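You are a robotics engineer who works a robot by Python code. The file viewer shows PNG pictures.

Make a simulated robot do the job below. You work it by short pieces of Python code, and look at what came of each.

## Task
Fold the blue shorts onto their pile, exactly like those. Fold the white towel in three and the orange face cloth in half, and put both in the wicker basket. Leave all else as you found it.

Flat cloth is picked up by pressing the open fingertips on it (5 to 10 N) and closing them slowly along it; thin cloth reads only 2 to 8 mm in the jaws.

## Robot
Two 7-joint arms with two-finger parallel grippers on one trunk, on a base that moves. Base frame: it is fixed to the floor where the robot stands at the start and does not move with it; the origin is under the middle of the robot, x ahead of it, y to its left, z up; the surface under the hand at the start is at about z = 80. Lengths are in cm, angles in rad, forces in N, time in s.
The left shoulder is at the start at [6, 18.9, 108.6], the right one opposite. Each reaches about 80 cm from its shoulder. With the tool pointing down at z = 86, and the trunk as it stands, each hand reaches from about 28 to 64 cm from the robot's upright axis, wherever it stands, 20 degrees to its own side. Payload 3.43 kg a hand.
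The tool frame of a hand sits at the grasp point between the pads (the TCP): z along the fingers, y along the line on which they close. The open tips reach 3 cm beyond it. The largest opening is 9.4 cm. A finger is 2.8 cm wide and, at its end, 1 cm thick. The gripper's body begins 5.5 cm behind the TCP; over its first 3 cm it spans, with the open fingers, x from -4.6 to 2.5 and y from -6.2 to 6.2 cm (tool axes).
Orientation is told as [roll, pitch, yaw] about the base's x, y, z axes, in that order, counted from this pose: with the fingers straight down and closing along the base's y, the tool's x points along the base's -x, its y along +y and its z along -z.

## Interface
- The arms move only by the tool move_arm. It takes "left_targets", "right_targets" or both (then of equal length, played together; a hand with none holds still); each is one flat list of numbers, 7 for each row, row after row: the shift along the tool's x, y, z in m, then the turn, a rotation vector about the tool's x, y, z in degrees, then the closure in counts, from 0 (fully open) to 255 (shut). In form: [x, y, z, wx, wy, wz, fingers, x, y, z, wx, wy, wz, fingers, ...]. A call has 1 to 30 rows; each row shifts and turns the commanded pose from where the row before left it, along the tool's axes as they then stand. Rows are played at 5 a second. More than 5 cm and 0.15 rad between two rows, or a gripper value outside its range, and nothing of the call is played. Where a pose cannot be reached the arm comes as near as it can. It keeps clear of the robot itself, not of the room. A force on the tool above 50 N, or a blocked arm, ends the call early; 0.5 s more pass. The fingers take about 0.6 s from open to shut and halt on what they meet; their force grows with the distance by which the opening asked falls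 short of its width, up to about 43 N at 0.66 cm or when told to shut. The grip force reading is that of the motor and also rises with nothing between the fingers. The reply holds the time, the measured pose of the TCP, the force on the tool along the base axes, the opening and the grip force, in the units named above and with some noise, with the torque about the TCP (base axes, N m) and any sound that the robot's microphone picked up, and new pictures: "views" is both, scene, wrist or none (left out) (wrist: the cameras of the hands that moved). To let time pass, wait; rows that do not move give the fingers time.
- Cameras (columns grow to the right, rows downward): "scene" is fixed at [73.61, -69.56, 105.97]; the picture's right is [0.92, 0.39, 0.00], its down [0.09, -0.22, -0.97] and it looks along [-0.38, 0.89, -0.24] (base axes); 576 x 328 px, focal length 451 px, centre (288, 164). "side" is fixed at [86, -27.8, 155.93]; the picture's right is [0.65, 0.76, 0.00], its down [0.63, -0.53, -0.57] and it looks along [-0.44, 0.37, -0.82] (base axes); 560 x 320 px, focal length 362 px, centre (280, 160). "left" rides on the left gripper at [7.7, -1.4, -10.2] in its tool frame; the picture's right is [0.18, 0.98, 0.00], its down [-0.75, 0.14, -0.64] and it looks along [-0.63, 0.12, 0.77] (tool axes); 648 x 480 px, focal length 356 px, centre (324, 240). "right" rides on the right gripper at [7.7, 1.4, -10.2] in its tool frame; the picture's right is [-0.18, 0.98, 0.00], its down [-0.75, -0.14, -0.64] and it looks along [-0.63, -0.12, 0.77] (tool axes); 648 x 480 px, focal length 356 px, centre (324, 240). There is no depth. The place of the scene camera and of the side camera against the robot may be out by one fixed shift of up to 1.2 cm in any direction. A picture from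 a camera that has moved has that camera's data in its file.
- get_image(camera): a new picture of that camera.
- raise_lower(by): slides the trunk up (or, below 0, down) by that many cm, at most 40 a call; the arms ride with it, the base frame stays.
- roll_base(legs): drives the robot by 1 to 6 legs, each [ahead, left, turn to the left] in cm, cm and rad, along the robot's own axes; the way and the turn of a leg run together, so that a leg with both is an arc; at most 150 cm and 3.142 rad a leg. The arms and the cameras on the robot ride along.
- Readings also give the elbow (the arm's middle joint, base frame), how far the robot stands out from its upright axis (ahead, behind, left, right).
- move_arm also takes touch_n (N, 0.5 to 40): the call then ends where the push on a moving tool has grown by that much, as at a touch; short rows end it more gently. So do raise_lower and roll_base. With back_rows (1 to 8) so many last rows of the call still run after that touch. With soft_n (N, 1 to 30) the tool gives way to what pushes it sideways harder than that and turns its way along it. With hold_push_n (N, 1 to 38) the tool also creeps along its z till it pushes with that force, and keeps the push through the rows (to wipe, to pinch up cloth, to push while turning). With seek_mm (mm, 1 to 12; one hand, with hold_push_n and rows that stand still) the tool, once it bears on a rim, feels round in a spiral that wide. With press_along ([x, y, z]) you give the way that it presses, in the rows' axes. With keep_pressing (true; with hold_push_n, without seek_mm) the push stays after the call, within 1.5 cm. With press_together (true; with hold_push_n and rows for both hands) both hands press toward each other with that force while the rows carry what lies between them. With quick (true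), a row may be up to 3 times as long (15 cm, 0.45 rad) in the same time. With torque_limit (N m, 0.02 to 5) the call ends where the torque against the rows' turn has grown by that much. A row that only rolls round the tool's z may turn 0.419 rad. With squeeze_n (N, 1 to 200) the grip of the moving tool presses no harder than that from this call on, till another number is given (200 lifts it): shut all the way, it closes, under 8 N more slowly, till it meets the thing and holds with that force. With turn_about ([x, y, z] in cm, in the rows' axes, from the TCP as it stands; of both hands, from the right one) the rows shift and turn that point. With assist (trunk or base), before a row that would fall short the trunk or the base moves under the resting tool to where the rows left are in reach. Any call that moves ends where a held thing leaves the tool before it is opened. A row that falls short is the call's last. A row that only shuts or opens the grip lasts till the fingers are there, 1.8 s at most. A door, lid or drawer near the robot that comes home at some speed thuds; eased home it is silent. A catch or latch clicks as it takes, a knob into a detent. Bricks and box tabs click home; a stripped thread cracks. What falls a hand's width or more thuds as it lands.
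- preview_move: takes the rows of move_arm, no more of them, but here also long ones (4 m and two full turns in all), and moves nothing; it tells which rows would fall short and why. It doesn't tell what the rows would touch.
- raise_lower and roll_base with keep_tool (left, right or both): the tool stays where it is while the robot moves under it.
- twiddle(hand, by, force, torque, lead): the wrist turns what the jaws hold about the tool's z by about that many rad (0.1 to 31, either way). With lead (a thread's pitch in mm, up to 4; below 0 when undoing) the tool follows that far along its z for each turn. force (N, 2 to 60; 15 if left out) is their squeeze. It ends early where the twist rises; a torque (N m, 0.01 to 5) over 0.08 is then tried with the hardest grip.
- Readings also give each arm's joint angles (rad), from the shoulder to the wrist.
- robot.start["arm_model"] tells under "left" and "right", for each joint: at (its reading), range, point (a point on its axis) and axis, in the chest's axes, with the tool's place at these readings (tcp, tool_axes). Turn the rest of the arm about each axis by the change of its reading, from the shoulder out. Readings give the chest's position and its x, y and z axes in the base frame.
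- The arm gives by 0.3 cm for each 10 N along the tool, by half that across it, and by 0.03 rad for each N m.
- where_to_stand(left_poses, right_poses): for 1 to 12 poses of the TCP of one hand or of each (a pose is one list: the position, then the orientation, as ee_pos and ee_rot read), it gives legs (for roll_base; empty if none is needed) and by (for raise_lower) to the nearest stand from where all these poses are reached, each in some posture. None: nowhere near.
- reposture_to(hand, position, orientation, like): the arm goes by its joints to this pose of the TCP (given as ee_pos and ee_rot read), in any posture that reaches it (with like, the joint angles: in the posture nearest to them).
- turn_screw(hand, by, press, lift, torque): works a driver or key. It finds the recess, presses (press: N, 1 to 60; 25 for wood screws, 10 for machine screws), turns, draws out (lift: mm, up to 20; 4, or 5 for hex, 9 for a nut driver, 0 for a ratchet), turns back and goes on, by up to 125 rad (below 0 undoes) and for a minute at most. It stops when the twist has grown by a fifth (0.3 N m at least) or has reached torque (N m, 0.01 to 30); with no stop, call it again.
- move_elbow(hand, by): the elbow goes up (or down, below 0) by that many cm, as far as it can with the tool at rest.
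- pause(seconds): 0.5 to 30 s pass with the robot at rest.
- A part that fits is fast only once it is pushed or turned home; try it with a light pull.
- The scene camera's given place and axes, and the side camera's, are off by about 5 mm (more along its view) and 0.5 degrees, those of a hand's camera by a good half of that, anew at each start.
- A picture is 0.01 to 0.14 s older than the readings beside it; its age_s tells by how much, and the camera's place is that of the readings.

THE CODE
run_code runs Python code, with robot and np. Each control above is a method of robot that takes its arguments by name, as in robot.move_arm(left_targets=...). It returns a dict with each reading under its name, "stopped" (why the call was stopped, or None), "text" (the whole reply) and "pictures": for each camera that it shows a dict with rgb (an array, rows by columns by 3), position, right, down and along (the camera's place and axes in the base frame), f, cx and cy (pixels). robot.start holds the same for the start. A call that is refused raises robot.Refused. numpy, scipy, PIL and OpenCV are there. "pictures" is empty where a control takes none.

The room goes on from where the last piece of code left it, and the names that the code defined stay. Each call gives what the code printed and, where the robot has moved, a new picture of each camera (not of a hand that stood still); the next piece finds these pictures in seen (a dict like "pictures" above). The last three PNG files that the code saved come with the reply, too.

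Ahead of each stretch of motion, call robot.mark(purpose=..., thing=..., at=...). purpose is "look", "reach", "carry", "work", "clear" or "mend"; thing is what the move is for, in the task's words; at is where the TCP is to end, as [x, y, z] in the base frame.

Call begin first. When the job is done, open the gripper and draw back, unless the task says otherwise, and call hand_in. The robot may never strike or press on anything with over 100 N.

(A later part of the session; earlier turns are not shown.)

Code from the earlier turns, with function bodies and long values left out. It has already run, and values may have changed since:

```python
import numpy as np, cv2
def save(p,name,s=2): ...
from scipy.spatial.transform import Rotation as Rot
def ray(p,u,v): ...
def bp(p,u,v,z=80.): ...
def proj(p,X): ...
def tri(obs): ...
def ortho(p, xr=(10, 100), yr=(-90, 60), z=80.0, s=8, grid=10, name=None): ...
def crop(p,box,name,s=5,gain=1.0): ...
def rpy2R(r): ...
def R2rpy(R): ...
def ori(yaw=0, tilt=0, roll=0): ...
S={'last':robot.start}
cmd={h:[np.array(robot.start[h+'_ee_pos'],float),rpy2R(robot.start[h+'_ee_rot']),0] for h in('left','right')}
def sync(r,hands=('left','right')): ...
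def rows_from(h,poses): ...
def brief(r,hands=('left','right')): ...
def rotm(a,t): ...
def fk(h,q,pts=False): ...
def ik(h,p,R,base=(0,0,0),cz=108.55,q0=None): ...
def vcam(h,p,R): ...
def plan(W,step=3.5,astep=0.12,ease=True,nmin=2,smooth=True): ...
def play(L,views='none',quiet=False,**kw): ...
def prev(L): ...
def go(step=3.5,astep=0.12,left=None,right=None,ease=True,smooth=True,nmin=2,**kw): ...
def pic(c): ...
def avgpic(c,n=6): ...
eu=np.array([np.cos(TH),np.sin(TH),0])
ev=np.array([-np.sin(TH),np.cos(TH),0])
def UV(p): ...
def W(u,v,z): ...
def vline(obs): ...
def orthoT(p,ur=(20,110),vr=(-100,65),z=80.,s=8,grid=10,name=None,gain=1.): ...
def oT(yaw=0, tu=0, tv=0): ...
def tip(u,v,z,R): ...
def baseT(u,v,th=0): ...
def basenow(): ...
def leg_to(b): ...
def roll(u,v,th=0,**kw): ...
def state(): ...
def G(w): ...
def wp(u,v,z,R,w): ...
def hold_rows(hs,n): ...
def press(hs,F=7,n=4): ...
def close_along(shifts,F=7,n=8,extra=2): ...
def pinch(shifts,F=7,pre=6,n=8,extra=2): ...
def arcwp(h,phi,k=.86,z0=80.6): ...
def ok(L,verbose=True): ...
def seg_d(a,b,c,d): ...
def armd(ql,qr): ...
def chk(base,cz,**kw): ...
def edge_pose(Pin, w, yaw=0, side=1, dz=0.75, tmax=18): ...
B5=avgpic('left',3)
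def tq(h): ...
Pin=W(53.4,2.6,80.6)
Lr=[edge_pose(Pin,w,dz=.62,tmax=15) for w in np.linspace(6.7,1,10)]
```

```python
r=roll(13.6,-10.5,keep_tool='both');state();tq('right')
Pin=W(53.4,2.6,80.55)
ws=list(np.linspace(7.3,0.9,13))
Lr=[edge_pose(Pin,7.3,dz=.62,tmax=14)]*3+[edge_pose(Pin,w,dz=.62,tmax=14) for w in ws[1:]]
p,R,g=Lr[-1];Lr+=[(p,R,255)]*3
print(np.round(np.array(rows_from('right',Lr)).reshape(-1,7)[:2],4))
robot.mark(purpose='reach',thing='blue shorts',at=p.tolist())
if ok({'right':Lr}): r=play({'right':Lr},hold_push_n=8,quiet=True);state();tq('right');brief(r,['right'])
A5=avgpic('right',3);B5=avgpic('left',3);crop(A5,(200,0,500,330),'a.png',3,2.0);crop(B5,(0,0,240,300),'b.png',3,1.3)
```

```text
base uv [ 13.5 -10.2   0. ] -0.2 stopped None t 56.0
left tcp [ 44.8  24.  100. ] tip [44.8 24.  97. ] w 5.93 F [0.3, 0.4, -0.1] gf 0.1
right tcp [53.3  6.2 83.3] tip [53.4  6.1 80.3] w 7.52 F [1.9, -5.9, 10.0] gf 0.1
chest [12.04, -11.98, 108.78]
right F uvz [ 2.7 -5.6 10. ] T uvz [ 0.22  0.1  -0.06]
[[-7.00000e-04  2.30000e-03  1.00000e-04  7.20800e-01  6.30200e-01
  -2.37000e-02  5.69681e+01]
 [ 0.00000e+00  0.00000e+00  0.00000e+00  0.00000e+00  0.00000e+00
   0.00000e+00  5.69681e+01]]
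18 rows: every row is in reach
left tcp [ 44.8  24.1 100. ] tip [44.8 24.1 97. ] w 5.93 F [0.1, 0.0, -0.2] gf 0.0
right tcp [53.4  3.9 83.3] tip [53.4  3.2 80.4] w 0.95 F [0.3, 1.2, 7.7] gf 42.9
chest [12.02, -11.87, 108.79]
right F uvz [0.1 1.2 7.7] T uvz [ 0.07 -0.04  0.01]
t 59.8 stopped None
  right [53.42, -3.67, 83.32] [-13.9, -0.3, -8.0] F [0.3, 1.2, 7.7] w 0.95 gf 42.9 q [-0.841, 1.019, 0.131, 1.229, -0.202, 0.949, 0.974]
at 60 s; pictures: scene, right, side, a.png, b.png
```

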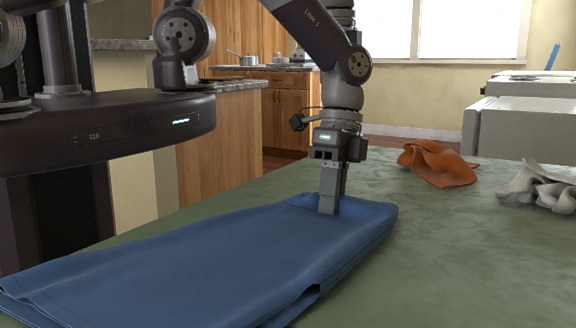

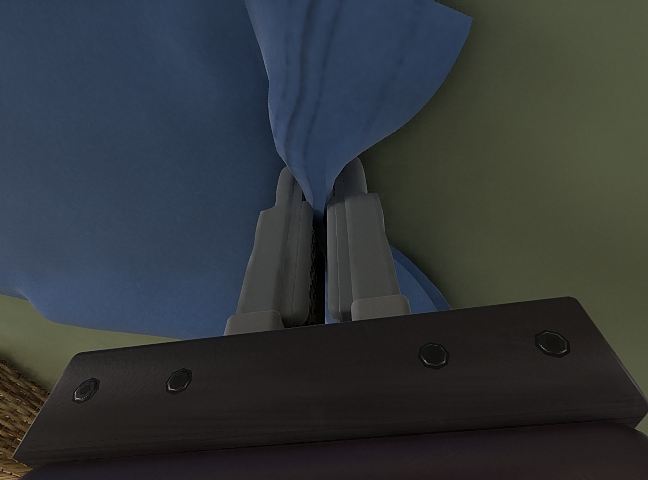

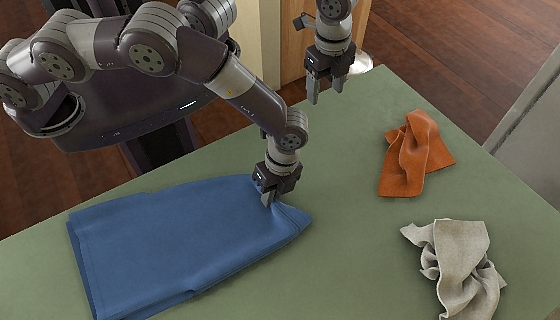

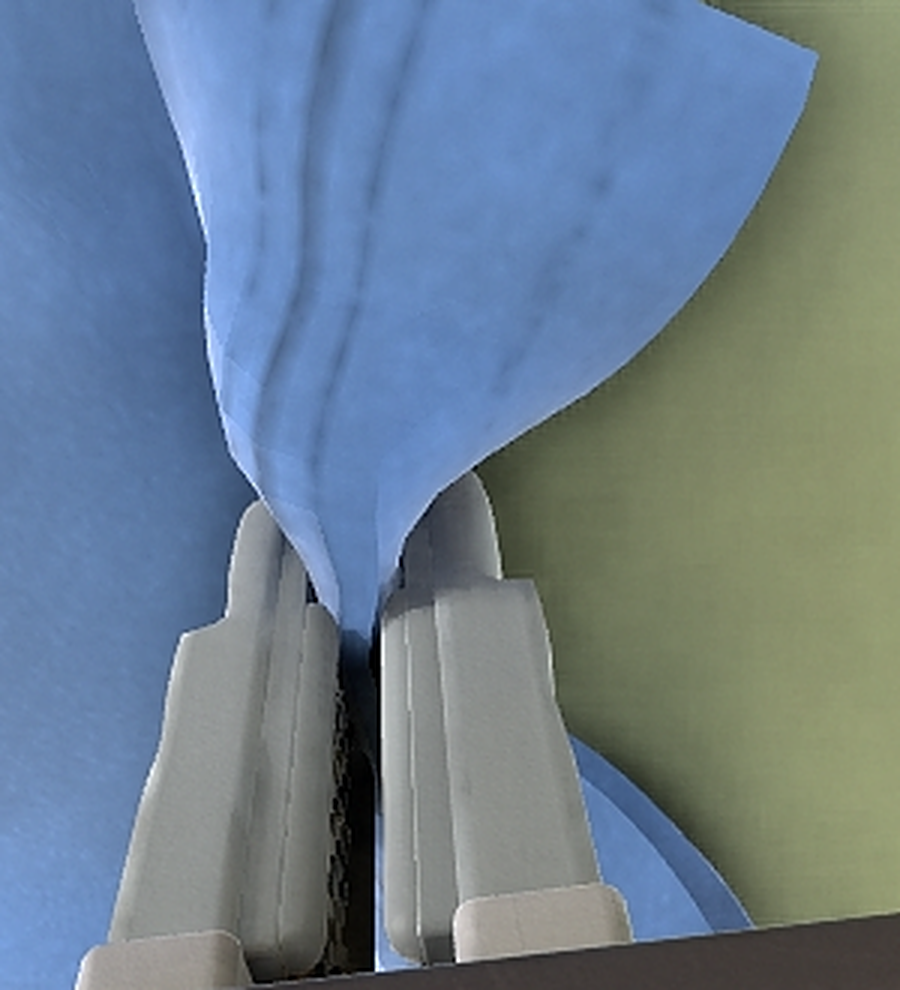

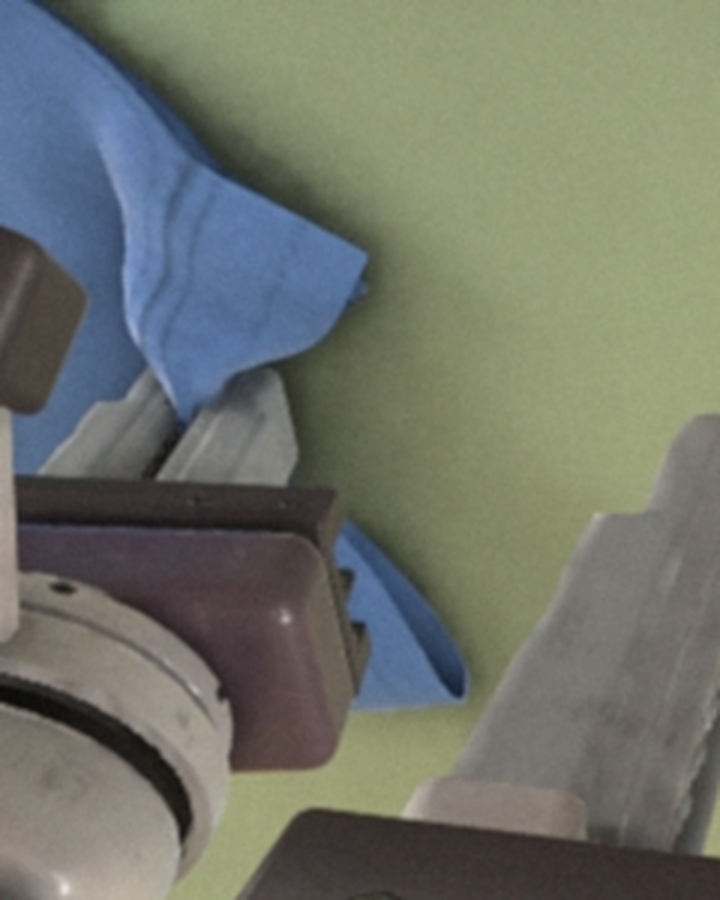

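```python
sync(S['last'])
def arc2(phi,k=.82):
    a=np.radians(phi);t=np.interp(phi,[0,25,90,140,180],[-14,-8,18,36,40])
    return wp(53.3,-17.3+20.2*np.cos(a),80.6+k*20.2*np.sin(a)+2*phi/180,oT(0,0,t),0)
L=plan({'right':[arc2(p) for p in(22,45,68,90,112,135,155)]},step=2.6)
robot.mark(purpose='work',thing='blue shorts',at=arc2(180)[0].tolist())
if ok(L): r=play(L,quiet=True);state();print(r['stopped'])
sd=avgpic('side',3)
orthoT(sd,vr=(-52,10),ur=(28,75),z=81,s=18,name='a.png',gain=1.3,grid=5)
```

```text
22 rows: right hand would fall short: row 20 (row 20: joint 6 at its end (1 is at the shoulder); short by 2.5 cm and 0.017 rad; another posture of the arm reaches the last pose; with assist the robot looks for a place from which the rows are in reach)
at 60 s; pictures: scene, side, a.png
```

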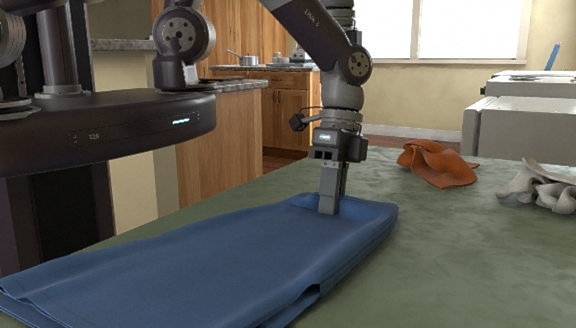

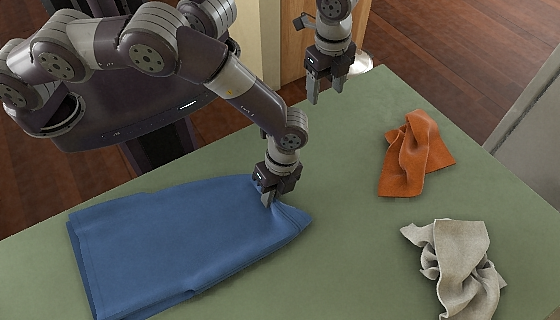

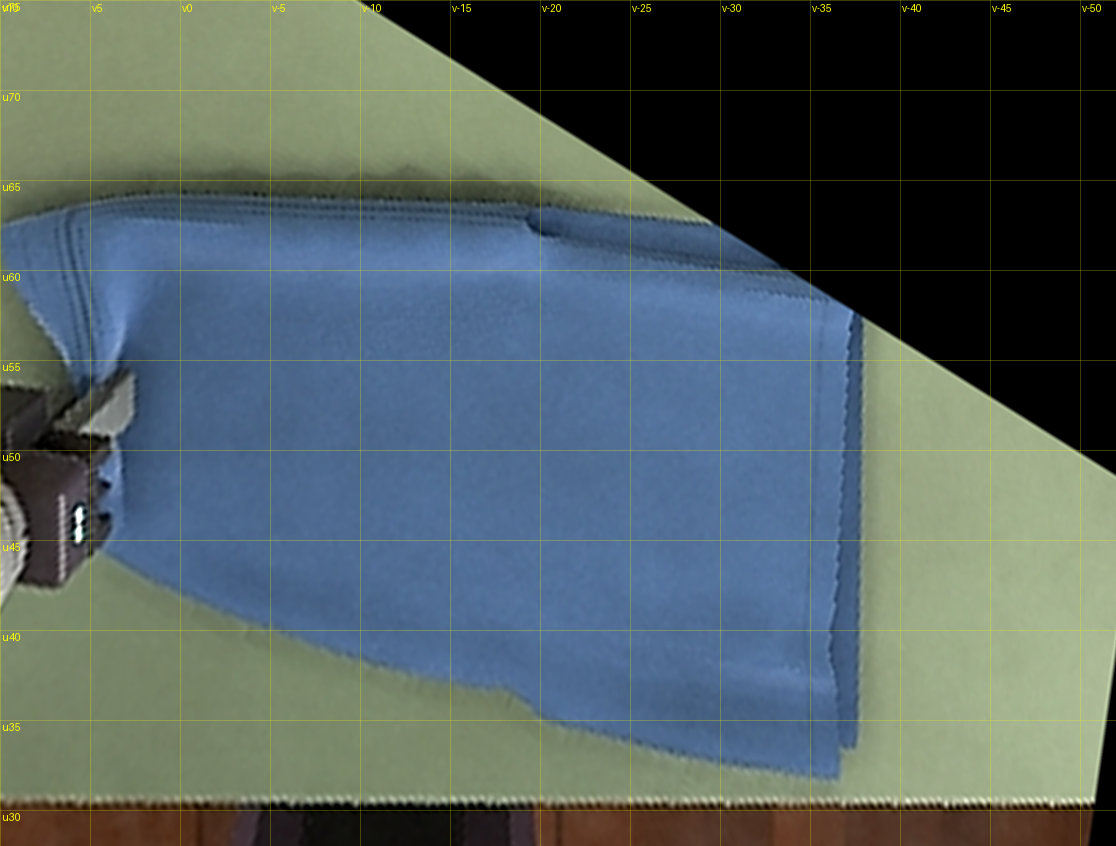

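```python
def arc2(phi,k=.82):
    a=np.radians(phi);t=np.interp(phi,[0,25,90,140,160,180],[-14,-8,12,27,32,36])
    return wp(53.3,-17.3+20.2*np.cos(a),80.6+k*20.2*np.sin(a)+2*phi/180,oT(0,0,t),0)
ok(plan({'right':[arc2(p) for p in(22,45,68,90,112,135,155,180)]},step=2.6))
L=plan({'right':[arc2(p) for p in(22,45,68,90,112,135,150,163)]},step=2.6)
if ok(L): r=play(L,quiet=True);state();print(r['stopped'])
sd=avgpic('side',3)
orthoT(sd,vr=(-52,10),ur=(28,75),z=81,s=18,name='a.png',gain=1.3,grid=5)
```

```text
25 rows: every row is in reach
23 rows: every row is in reach
left tcp [ 44.8  24.  100. ] tip [44.8 24.  97. ] w 5.93 F [0.2, 0.2, -0.1] gf 0.0
right tcp [ 53.3 -38.4  89.5] tip [ 53.3 -36.8  86.9] w 0.84 F [-0.9, 1.2, -1.8] gf 39.9
chest [12.04, -12.04, 108.79]
None
at 65 s; pictures: scene, right, side, a.png
```

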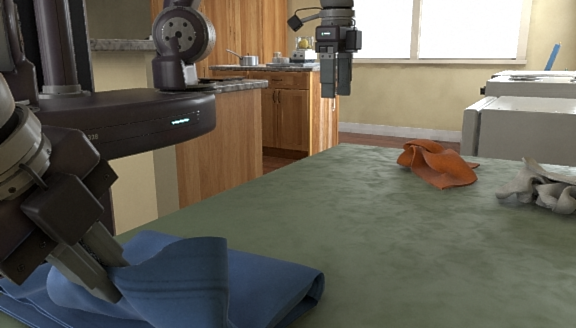

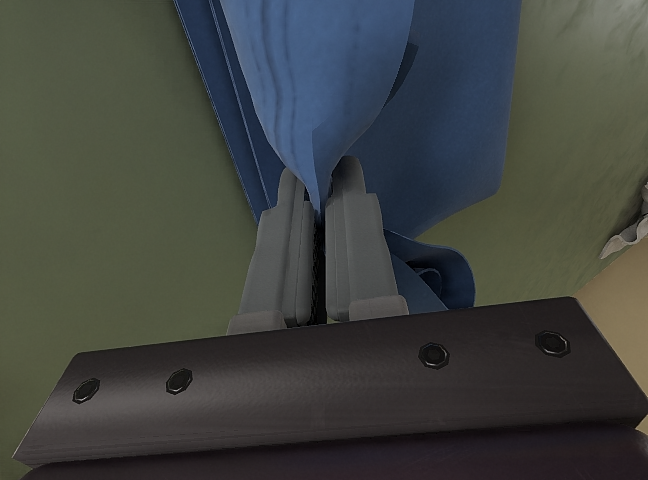

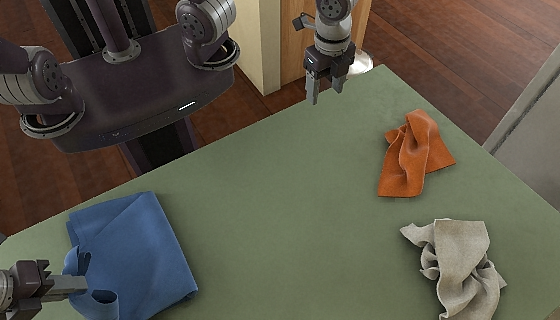

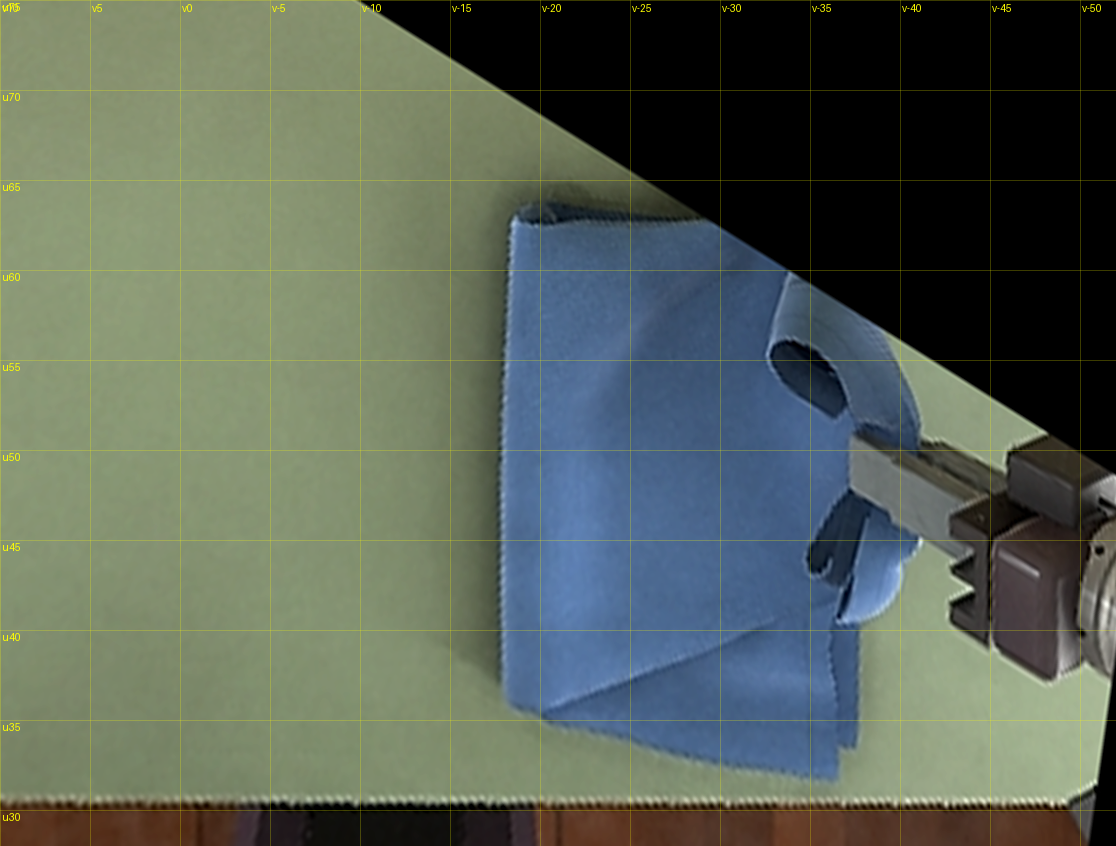

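```python
sync(S['last']);Rr=oT(0,0,36)
L=plan({'right':[wp(53.4,-37.6,82.4,Rr,0)]},step=1.8)
if ok(L): r=play(L,quiet=True)
robot.mark(purpose='clear',thing='blue shorts',at=tip(52,-45,90,oT(0,0,15)).tolist())
cmd['right'][2]=255
pre=[wp(53.4,-37.4,82.6,Rr,1.8),wp(53.4,-37.3,82.8,Rr,2.8),wp(53.4,-37.6,82.9,Rr,3.4)]
save_cmd=[cmd['right'][0].copy(),cmd['right'][1],cmd['right'][2]];cmd['right']=list(pre[-1])
L=plan({'right':[wp(53.4,-42,84.5,oT(0,0,32),3.6),wp(52,-45,91,oT(0,0,12),5)]},step=2.2);cmd['right']=save_cmd
L['right']=pre+L['right']
if ok(L): r=play(L,quiet=True);state();print(r['stopped'])
sd=avgpic('side',3);A6=avgpic('right',3)
orthoT(sd,vr=(-52,-5),ur=(28,75),z=81.3,s=18,name='a.png',gain=1.3,grid=5)
```

```text
5 rows: every row is in reach
10 rows: every row is in reach
left tcp [ 44.8  24.  100. ] tip [44.8 24.  97. ] w 5.93 F [0.2, 0.1, 0.0] gf 0.0
right tcp [ 51.9 -45.6  94. ] tip [ 51.9 -45.   91. ] w 4.83 F [0.1, -0.1, -0.1] gf 0.1
chest [12.01, -12.02, 108.79]
None
at 69 s; pictures: scene, right, side, a.png
```

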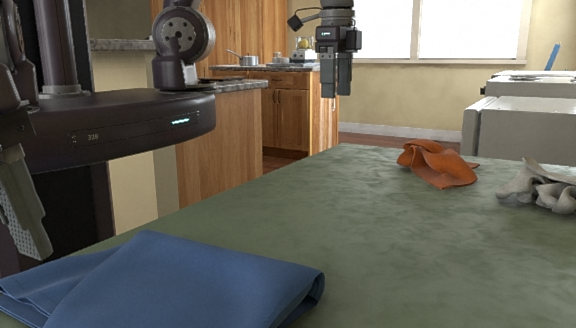

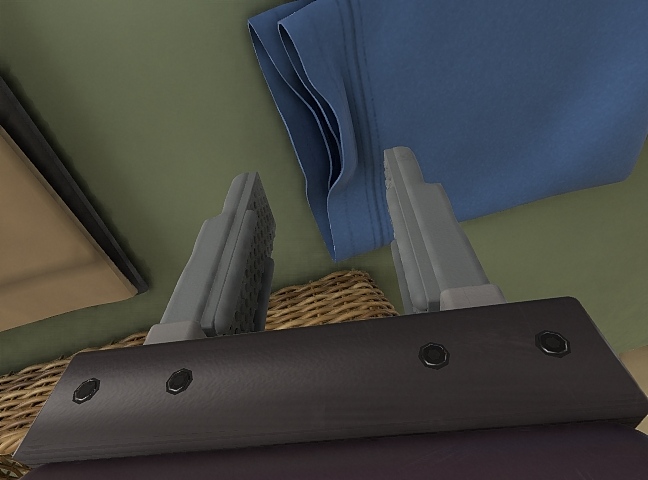

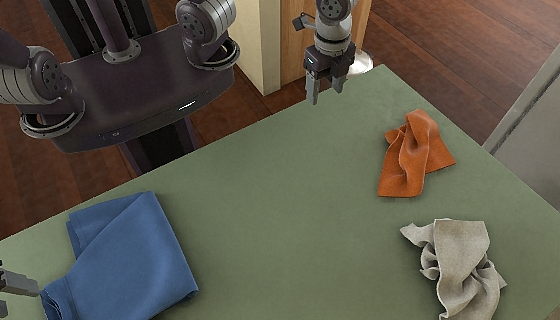

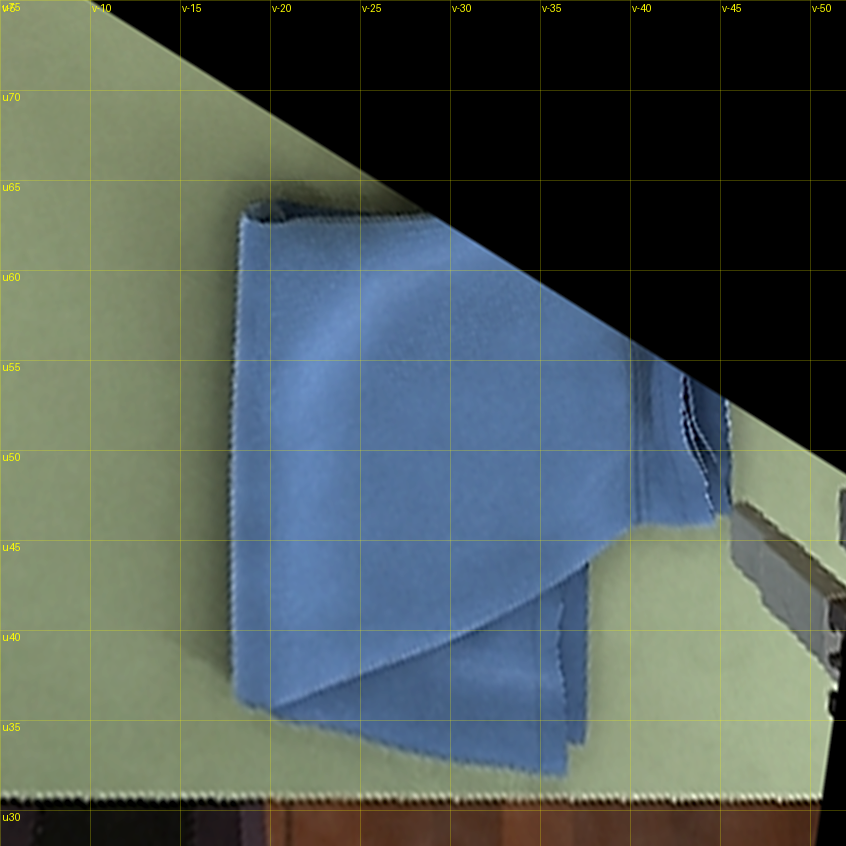

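```python
sync(S['last'])
Rq=oT(0,0,-7)
L=plan({'left':[wp(57,0,95,oT(0),6.4),wp(59.7,-20.3,88,Rq,6.4)],'right':[wp(44,-34,92,oT(0),6),wp(40.7,-20.3,88,Rq,6.4)]},step=4)
robot.mark(purpose='reach',thing='blue shorts',at=W(40.7,-20.3,84).tolist())
if ok(L): r=play(L,quiet=True);state();print(r['stopped']);brief(r)
A6=avgpic('right',3);B6=avgpic('left',3)
orthoT(A6,vr=(-45,-5),ur=(28,68),z=82,s=18,name='a.png',gain=1.4,grid=5);orthoT(B6,vr=(-45,-5),ur=(40,80),z=82,s=18,name='b.png',gain=1.1,grid=5)
```

```text
14 rows: every row is in reach
left tcp [ 59.8 -19.8  90.9] tip [ 59.7 -20.2  88. ] w 6.23 F [0.3, 0.0, 0.0] gf 0.0
right tcp [ 40.8 -19.9  91. ] tip [ 40.8 -20.2  88. ] w 6.35 F [0.6, -0.4, 1.0] gf 0.0
chest [12.04, -12.07, 108.79]
None
t 72.9 stopped None
  left [56.36, -28.06, 90.94] [-7.1, 0.1, -8.1] F [0.3, 0.0, 0.0] w 6.23 gf 0.0 q [-0.572, 0.817, 0.038, 1.477, 0.154, 0.749, 0.463]
  right [37.64, -25.42, 91.01] [-6.7, 0.1, -8.5] F [0.6, -0.4, 1.0] w 6.35 gf 0.0 q [-0.503, 0.051, 0.532, 2.238, -0.274, 0.391, 0.764]
at 73 s; pictures: scene, right, left, side, a.png, b.png
```

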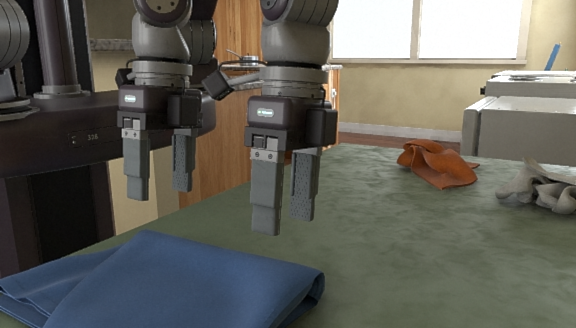

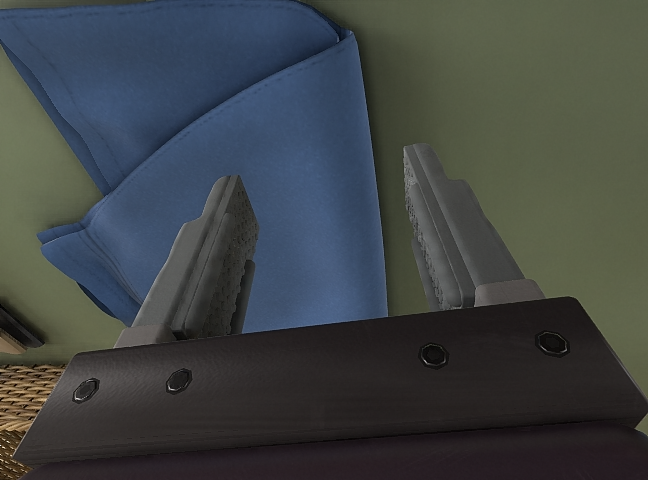

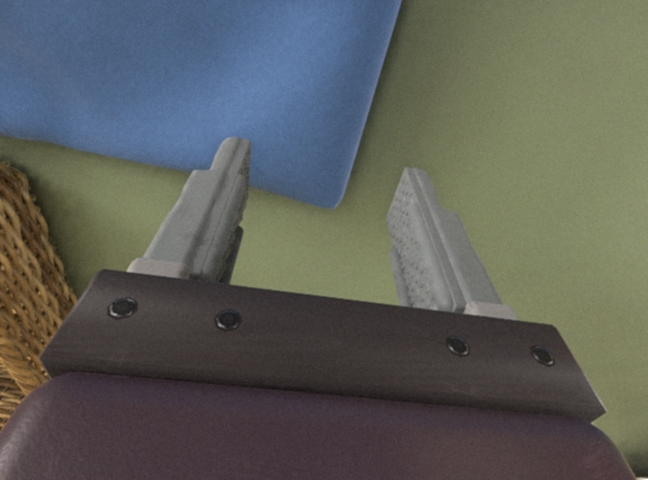

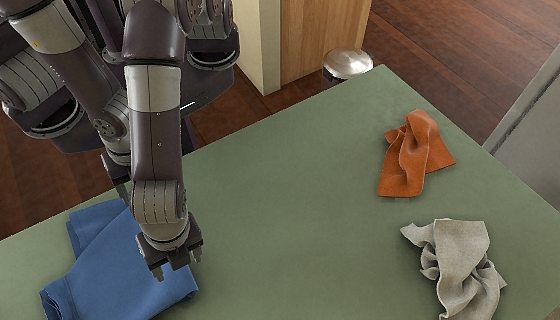

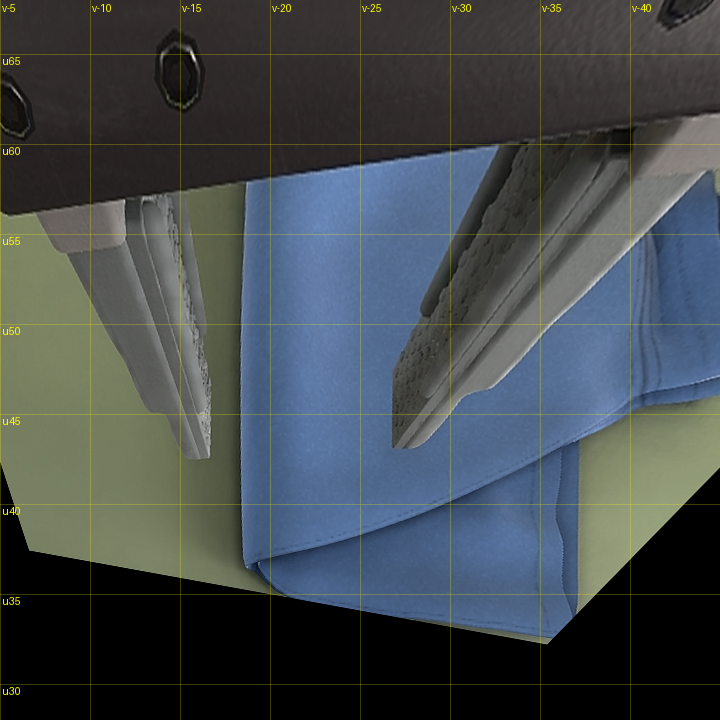

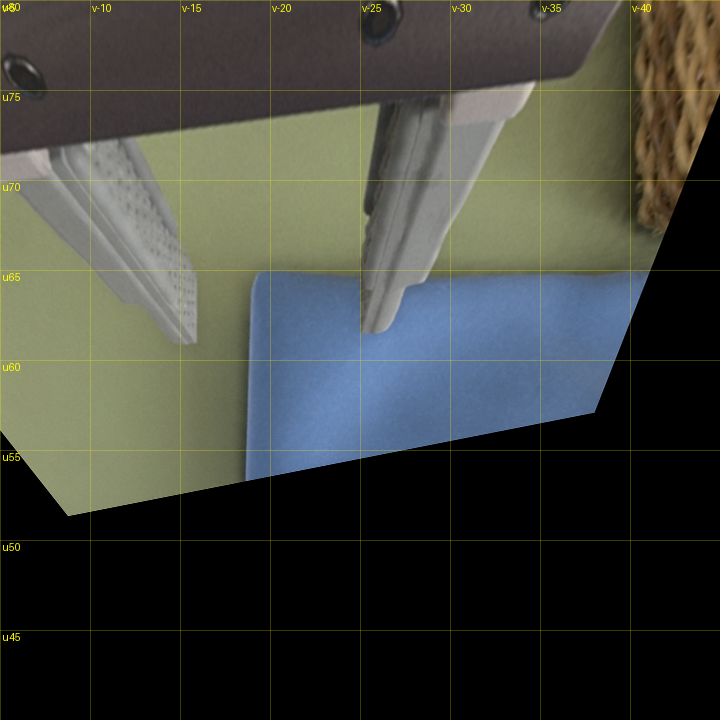

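```python
sync(S['last'])
PIN={'left':W(59.3,-24.0,81.1),'right':W(41.5,-23.6,81.1)}
def egrasp(PIN,w0,w1,dz,tmax,yaw=None,side=None,F=8,pre=6,n=11,above=.5,via=None):
    yaw=yaw or {h:0 for h in PIN};side=side or {h:1 for h in PIN}
    up=np.array([0,0,above])
    L=plan({h:(via[h] if via else [])+[edge_pose(PIN[h]+up,w0,yaw[h],side[h],dz,tmax)] for h in PIN},step=2.6)
    if not ok(L): return
    r=play(L,quiet=True)
    if r['stopped']: print(r['stopped']);return r
    L={}
    for h in PIN:
        a=[edge_pose(PIN[h]+up,w,yaw[h],side[h],dz,tmax) for w in np.linspace(w0,w1,n+1)]
        L[h]=[a[0]]*pre+a[1:]+[(a[-1][0],a[-1][1],255)]*3
    if not ok(L): return
    r=play(L,hold_push_n=F,quiet=True);state();print(r['stopped'],r['clock']);return r
r=egrasp(PIN,6.5,1.5,1.0,16)
```

```text
5 rows: every row is in reach
20 rows: every row is in reach
left tcp [ 59.2 -22.4  84. ] tip [ 59.3 -23.2  81.1] w 1.1 F [-0.4, 2.1, 9.4] gf 39.0
right tcp [ 41.5 -22.   83.6] tip [ 41.5 -22.9  80.8] w 1.37 F [1.9, 0.9, 7.7] gf 41.1
chest [11.97, -11.98, 108.81]
None 78.8
at 79 s; pictures: scene, right, left, side
```

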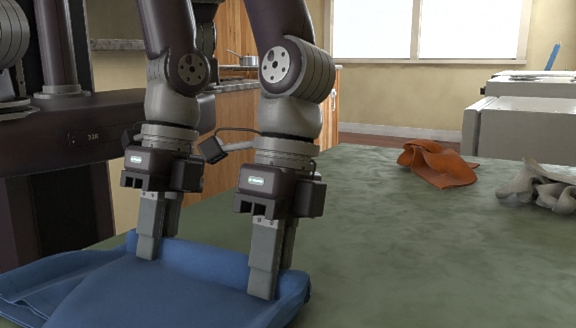

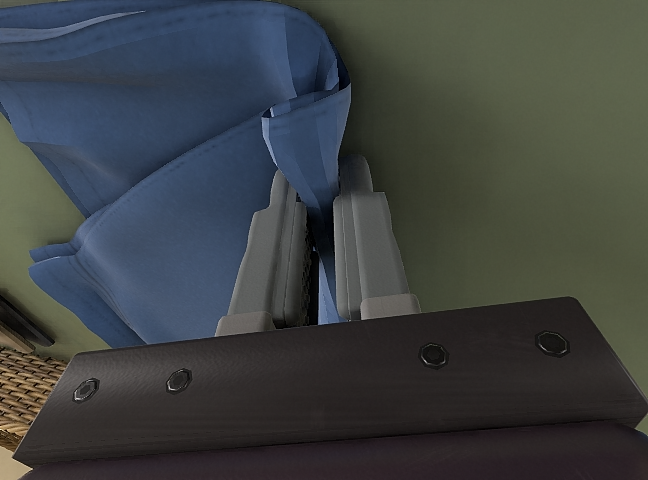

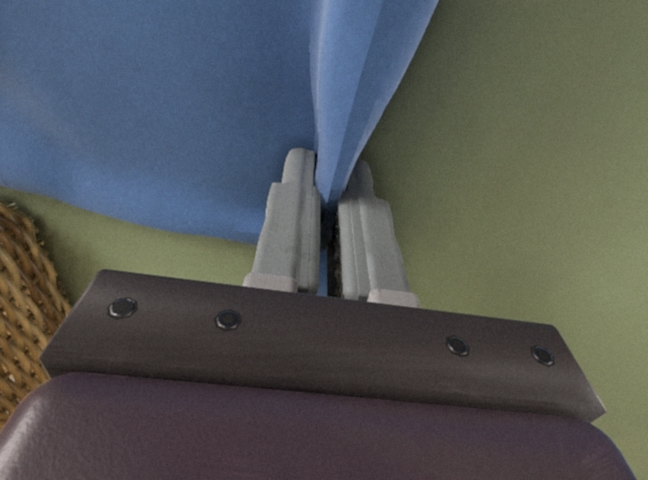

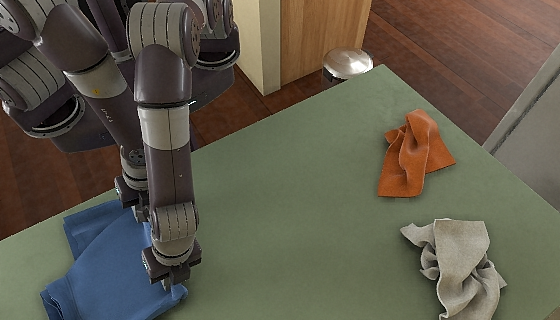

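```python
sync(S['last']);Rq=oT(0,0,-16)
robot.mark(purpose='carry',thing='blue shorts',at=W(40.5,-82,87).tolist())
L=plan({'left':[wp(59.3,-26,90,Rq,0)],'right':[wp(41.5,-25.7,90,Rq,0)]},step=2.5)
if ok(L):
    r=play(L,quiet=True)
    r=robot.raise_lower(by=18);S['last']=r;sync(r);state();print(r['stopped']);brief(r)
```

```text
6 rows: every row is in reach
left tcp [ 59.4 -25.3 110.4] tip [ 59.4 -26.1 107.5] w 0.87 F [-1.1, 0.1, -1.4] gf 43.2
right tcp [ 41.6 -25.1 110.5] tip [ 41.6 -25.9 107.7] w 1.1 F [1.2, -1.2, -0.2] gf 42.9
chest [12.12, -12.12, 126.73]
None
t 83.5 stopped None
  left [55.2, -33.4, 110.38] [-15.8, 0.0, -7.9] F [-1.1, 0.1, -1.4] w 0.87 gf 43.2 q [-0.62, 0.819, 0.047, 1.415, 0.34, 0.723, 0.38]
  right [37.65, -30.71, 110.54] [-15.8, 0.2, -8.4] F [1.2, -1.2, -0.2] w 1.1 gf 42.9 q [-0.415, -0.031, 0.595, 2.201, -0.496, 0.55, 0.866]
at 84 s; pictures: scene, right, left, side
```

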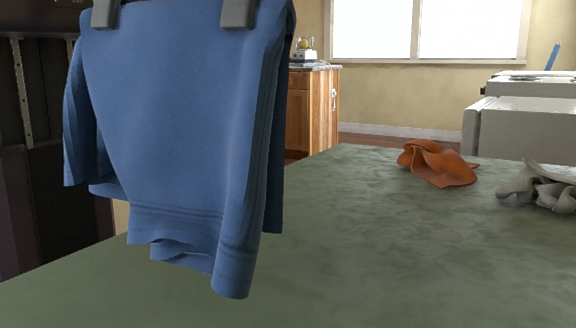

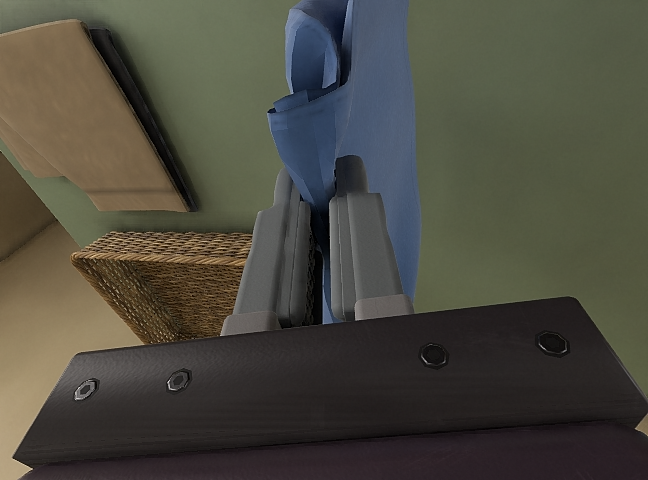

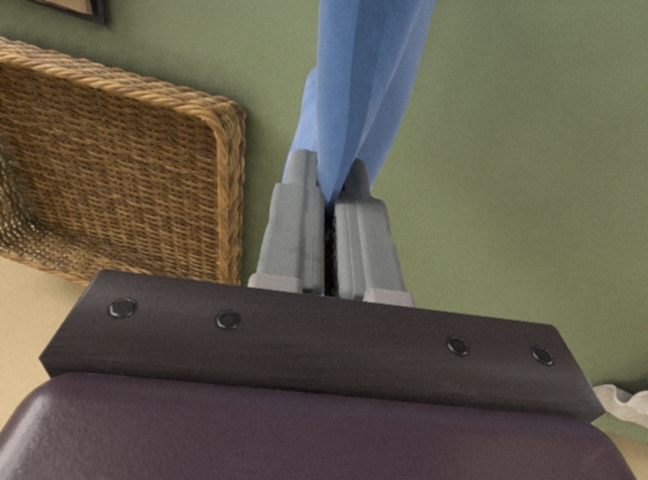

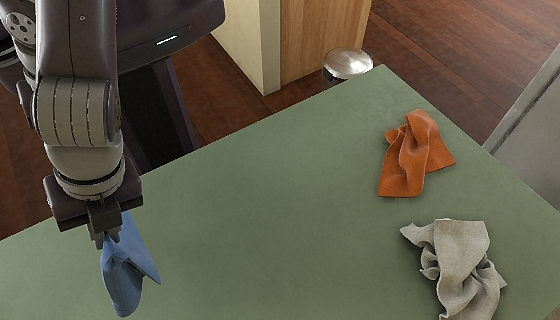

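```python
sc=avgpic('scene',2);sd=avgpic('side',2)
X,e=tri([(sc,234,298),(sd,126,316)]);print('waist end',UV(X),e)
X,e=tri([(sc,281,233),(sd,159,284)]);print('hem',UV(X),e)
def pair(uc,vc,z,ang,tilt,d=8.9):
    # ang 0: as picked up; 90: as on the pile
    a=np.radians(ang);du,dv=d*np.cos(a),d*np.sin(a)
    R=Rot.from_rotvec([0,0,a]).as_matrix()@oT(0,0,-tilt)
    return {'left':wp(uc+du,vc+dv,z,R,0),'right':wp(uc-du,vc-dv,z,R,0)}
def seq(ps): return {h:[p[h] for p in ps] for h in ps[0]}
# emulate the stand at the pile by an offset
ub,vb=13.5,-10.2
turn=[pair(52,-22,108.3,22,16),pair(55,-17,108.7,45,16),pair(58,-13,109,68,16),pair(60,vb,109,90,16)]
ok(plan(seq(turn),step=3.5))
for ut in (8,4,0):
    o=ub-ut
    lay=[pair(62+o,vb,105,90,16),pair(56.5+o,vb,97.5,90,20),pair(46+o,vb,87.5,90,20),pair(40.5+o,vb,84.3,90,16)]
    ok(plan(seq(turn+lay),step=4.5))
```

```text
waist end [ 61.5 -31.5  85.7] [[3.2, 1.5], [-1.2, -1.0]]
hem [ 61.  -23.8  88.8] [[-0.8, -0.4], [0.4, 0.3]]
15 rows: every row is in reach
25 rows: left hand would fall short: row 22, 23, 24 (row 22: joint 3, 7 at its end (1 is at the shoulder); short by 1.3 cm and 0.017 rad; another posture of the arm reaches the last pose; with assist the robot looks for a place from which the rows are in reach)
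30 rows: left hand would fall short: row 28, 29 (row 28: joint 3, 7 at its end (1 is at the shoulder); short by 2.5 cm and 0.0 rad; another posture of the arm reaches the last pose; with assist the robot looks for a place from which the rows are in reach)
33 rows: every row is in reach
at 84 s; pictures: scene, side
```

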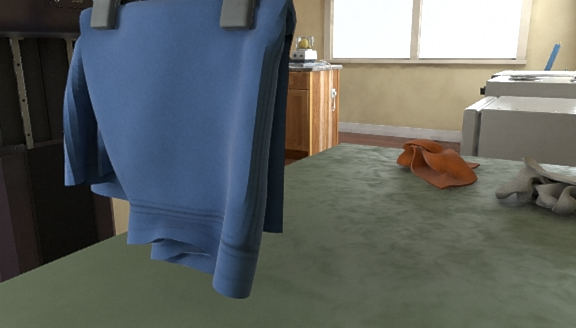

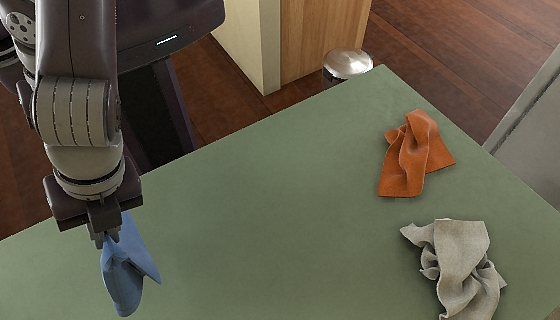

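```python
sync(S['last'])
turn=[pair(52,-22,108.3,22,16),pair(54,-17,108.7,45,16),pair(56.5,-13,109,68,16),pair(58,vb,109,90,16)]
L=plan(seq(turn),step=3.2,astep=.1)
if ok(L):
    r=play(L,quiet=True);print(r['stopped'])
    sc=avgpic('scene',2);sd=avgpic('side',2);save(sc,'a.png',2);save(sd,'b.png',2)
    r=roll(0.5,-73.0);state();brief(r)
```

```text
18 rows: every row is in reach
None
base uv [  0.7 -73.1   0. ] 0.5 stopped None t 92.6
left tcp [ 44.6 -63.4 112. ] tip [ 45.4 -63.4 109.2] w 0.84 F [-0.4, -7.1, -1.2] gf 43.1
right tcp [ 44.6 -80.9 111.9] tip [ 45.4 -80.8 109.1] w 0.8 F [0.3, 6.6, -1.1] gf 34.4
chest [-9.17, -72.0, 126.73]
t 92.6 stopped None
  left [35.22, -69.02, 112.05] [-16.2, 0.3, 81.9] F [-0.4, -7.1, -1.2] w 0.84 gf 43.1 q [-0.3, 0.332, 0.232, 2.044, -0.295, 0.271, 2.138]
  right [32.77, -86.35, 111.94] [-15.8, -0.4, 82.2] F [0.3, 6.6, -1.1] w 0.8 gf 34.4 q [-0.307, 0.354, 0.201, 2.056, -0.284, 0.274, -0.997]
at 93 s; pictures: scene, right, left, side, a.png, b.png
```

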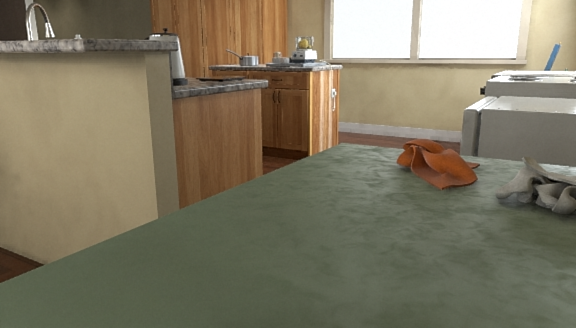

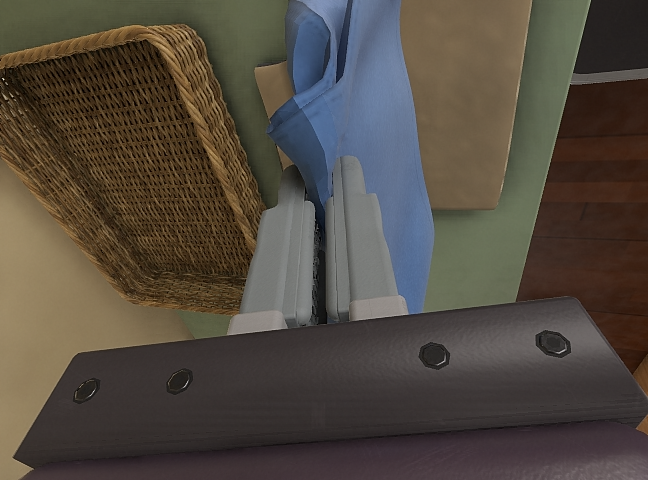

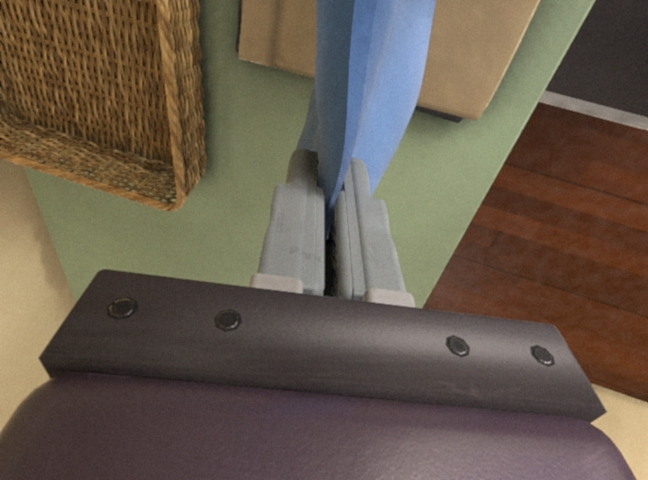

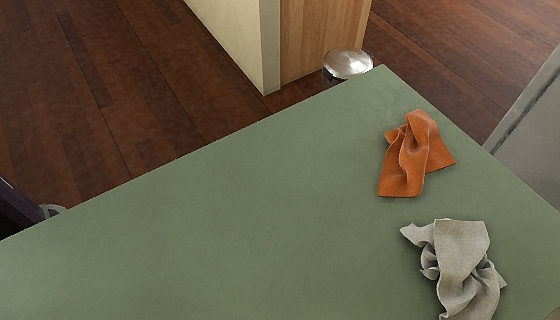

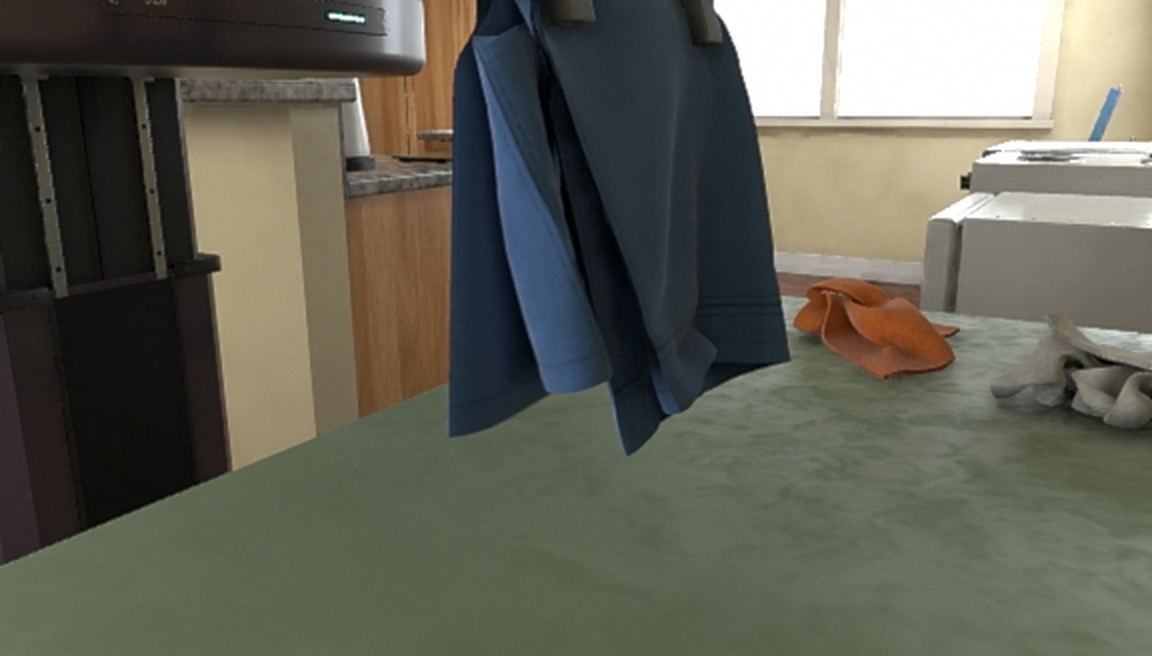

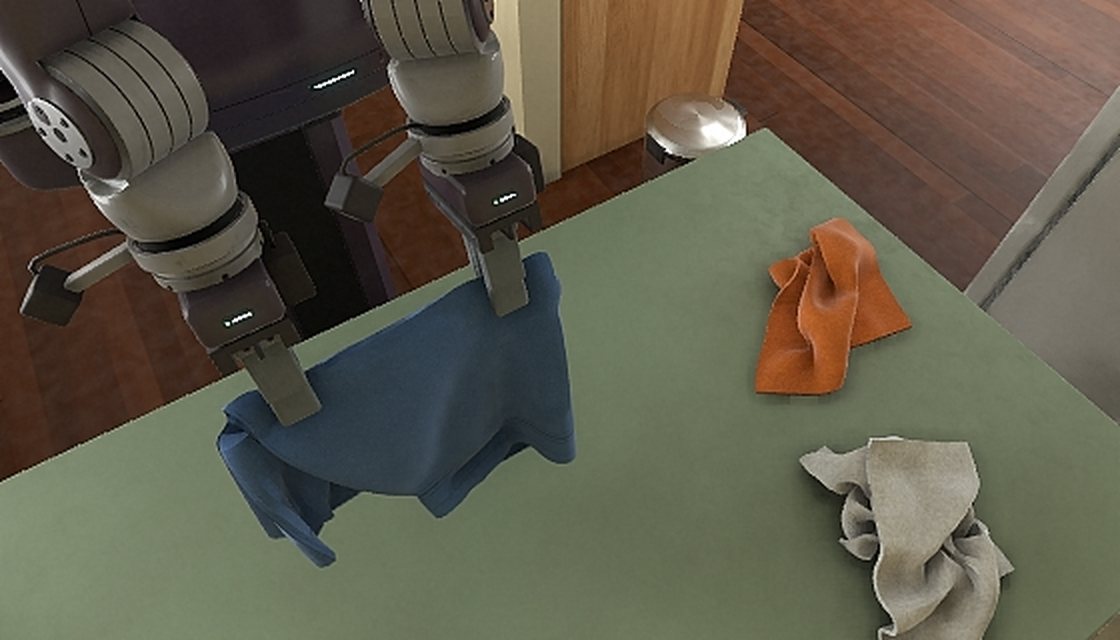

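```python
A7=avgpic('right',2);B7=avgpic('left',2)
print('L cam',UV(bp(B7,239,58,83)),UV(bp(B7,478,120,83)),'basket',UV(bp(B7,178,208,89.4)))
print('R cam',UV(bp(A7,255,68,83)),UV(bp(A7,497,209,83)))
sync(S['last']);VC=-73.3;D=8.5
def pr(u,z,t=16): return pair(u,VC,z,90,t,D)
full=[pr(56,108.5),pr(61.5,105.5),pr(61,101.5),pr(57,99.8,19),pr(46,88.8,22),pr(40.3,84.4,20)]
ok(plan(seq(full),step=2.5))
L=plan(seq(full[:4]),step=2.2)
if ok(L): r=play(L,quiet=True);state();print(r['stopped'])
```

```text
L cam [ 62.3 -60.1  83. ] [ 35.8 -60.6  83. ] basket [ 67.1 -41.8  89.4]
R cam [ 61.1 -79.1  83. ] [ 34.6 -60.2  83. ]
21 rows: left hand would fall short: row 19, 20 (row 19: joint 3, 7 at its end (1 is at the shoulder); short by 2.7 cm and 0.0 rad; another posture of the arm reaches the last pose; with assist the robot looks for a place from which the rows are in reach)
14 rows: every row is in reach
left tcp [ 56.  -65.  102.7] tip [ 56.9 -65.   99.8] w 0.84 F [0.2, -0.1, -0.3] gf 42.9
right tcp [ 55.9 -81.9 102.7] tip [ 56.8 -81.9  99.9] w 0.8 F [-0.5, -0.6, -1.0] gf 34.0
chest [-9.15, -72.13, 126.75]
None
at 98 s; pictures: scene, right, left, side
```

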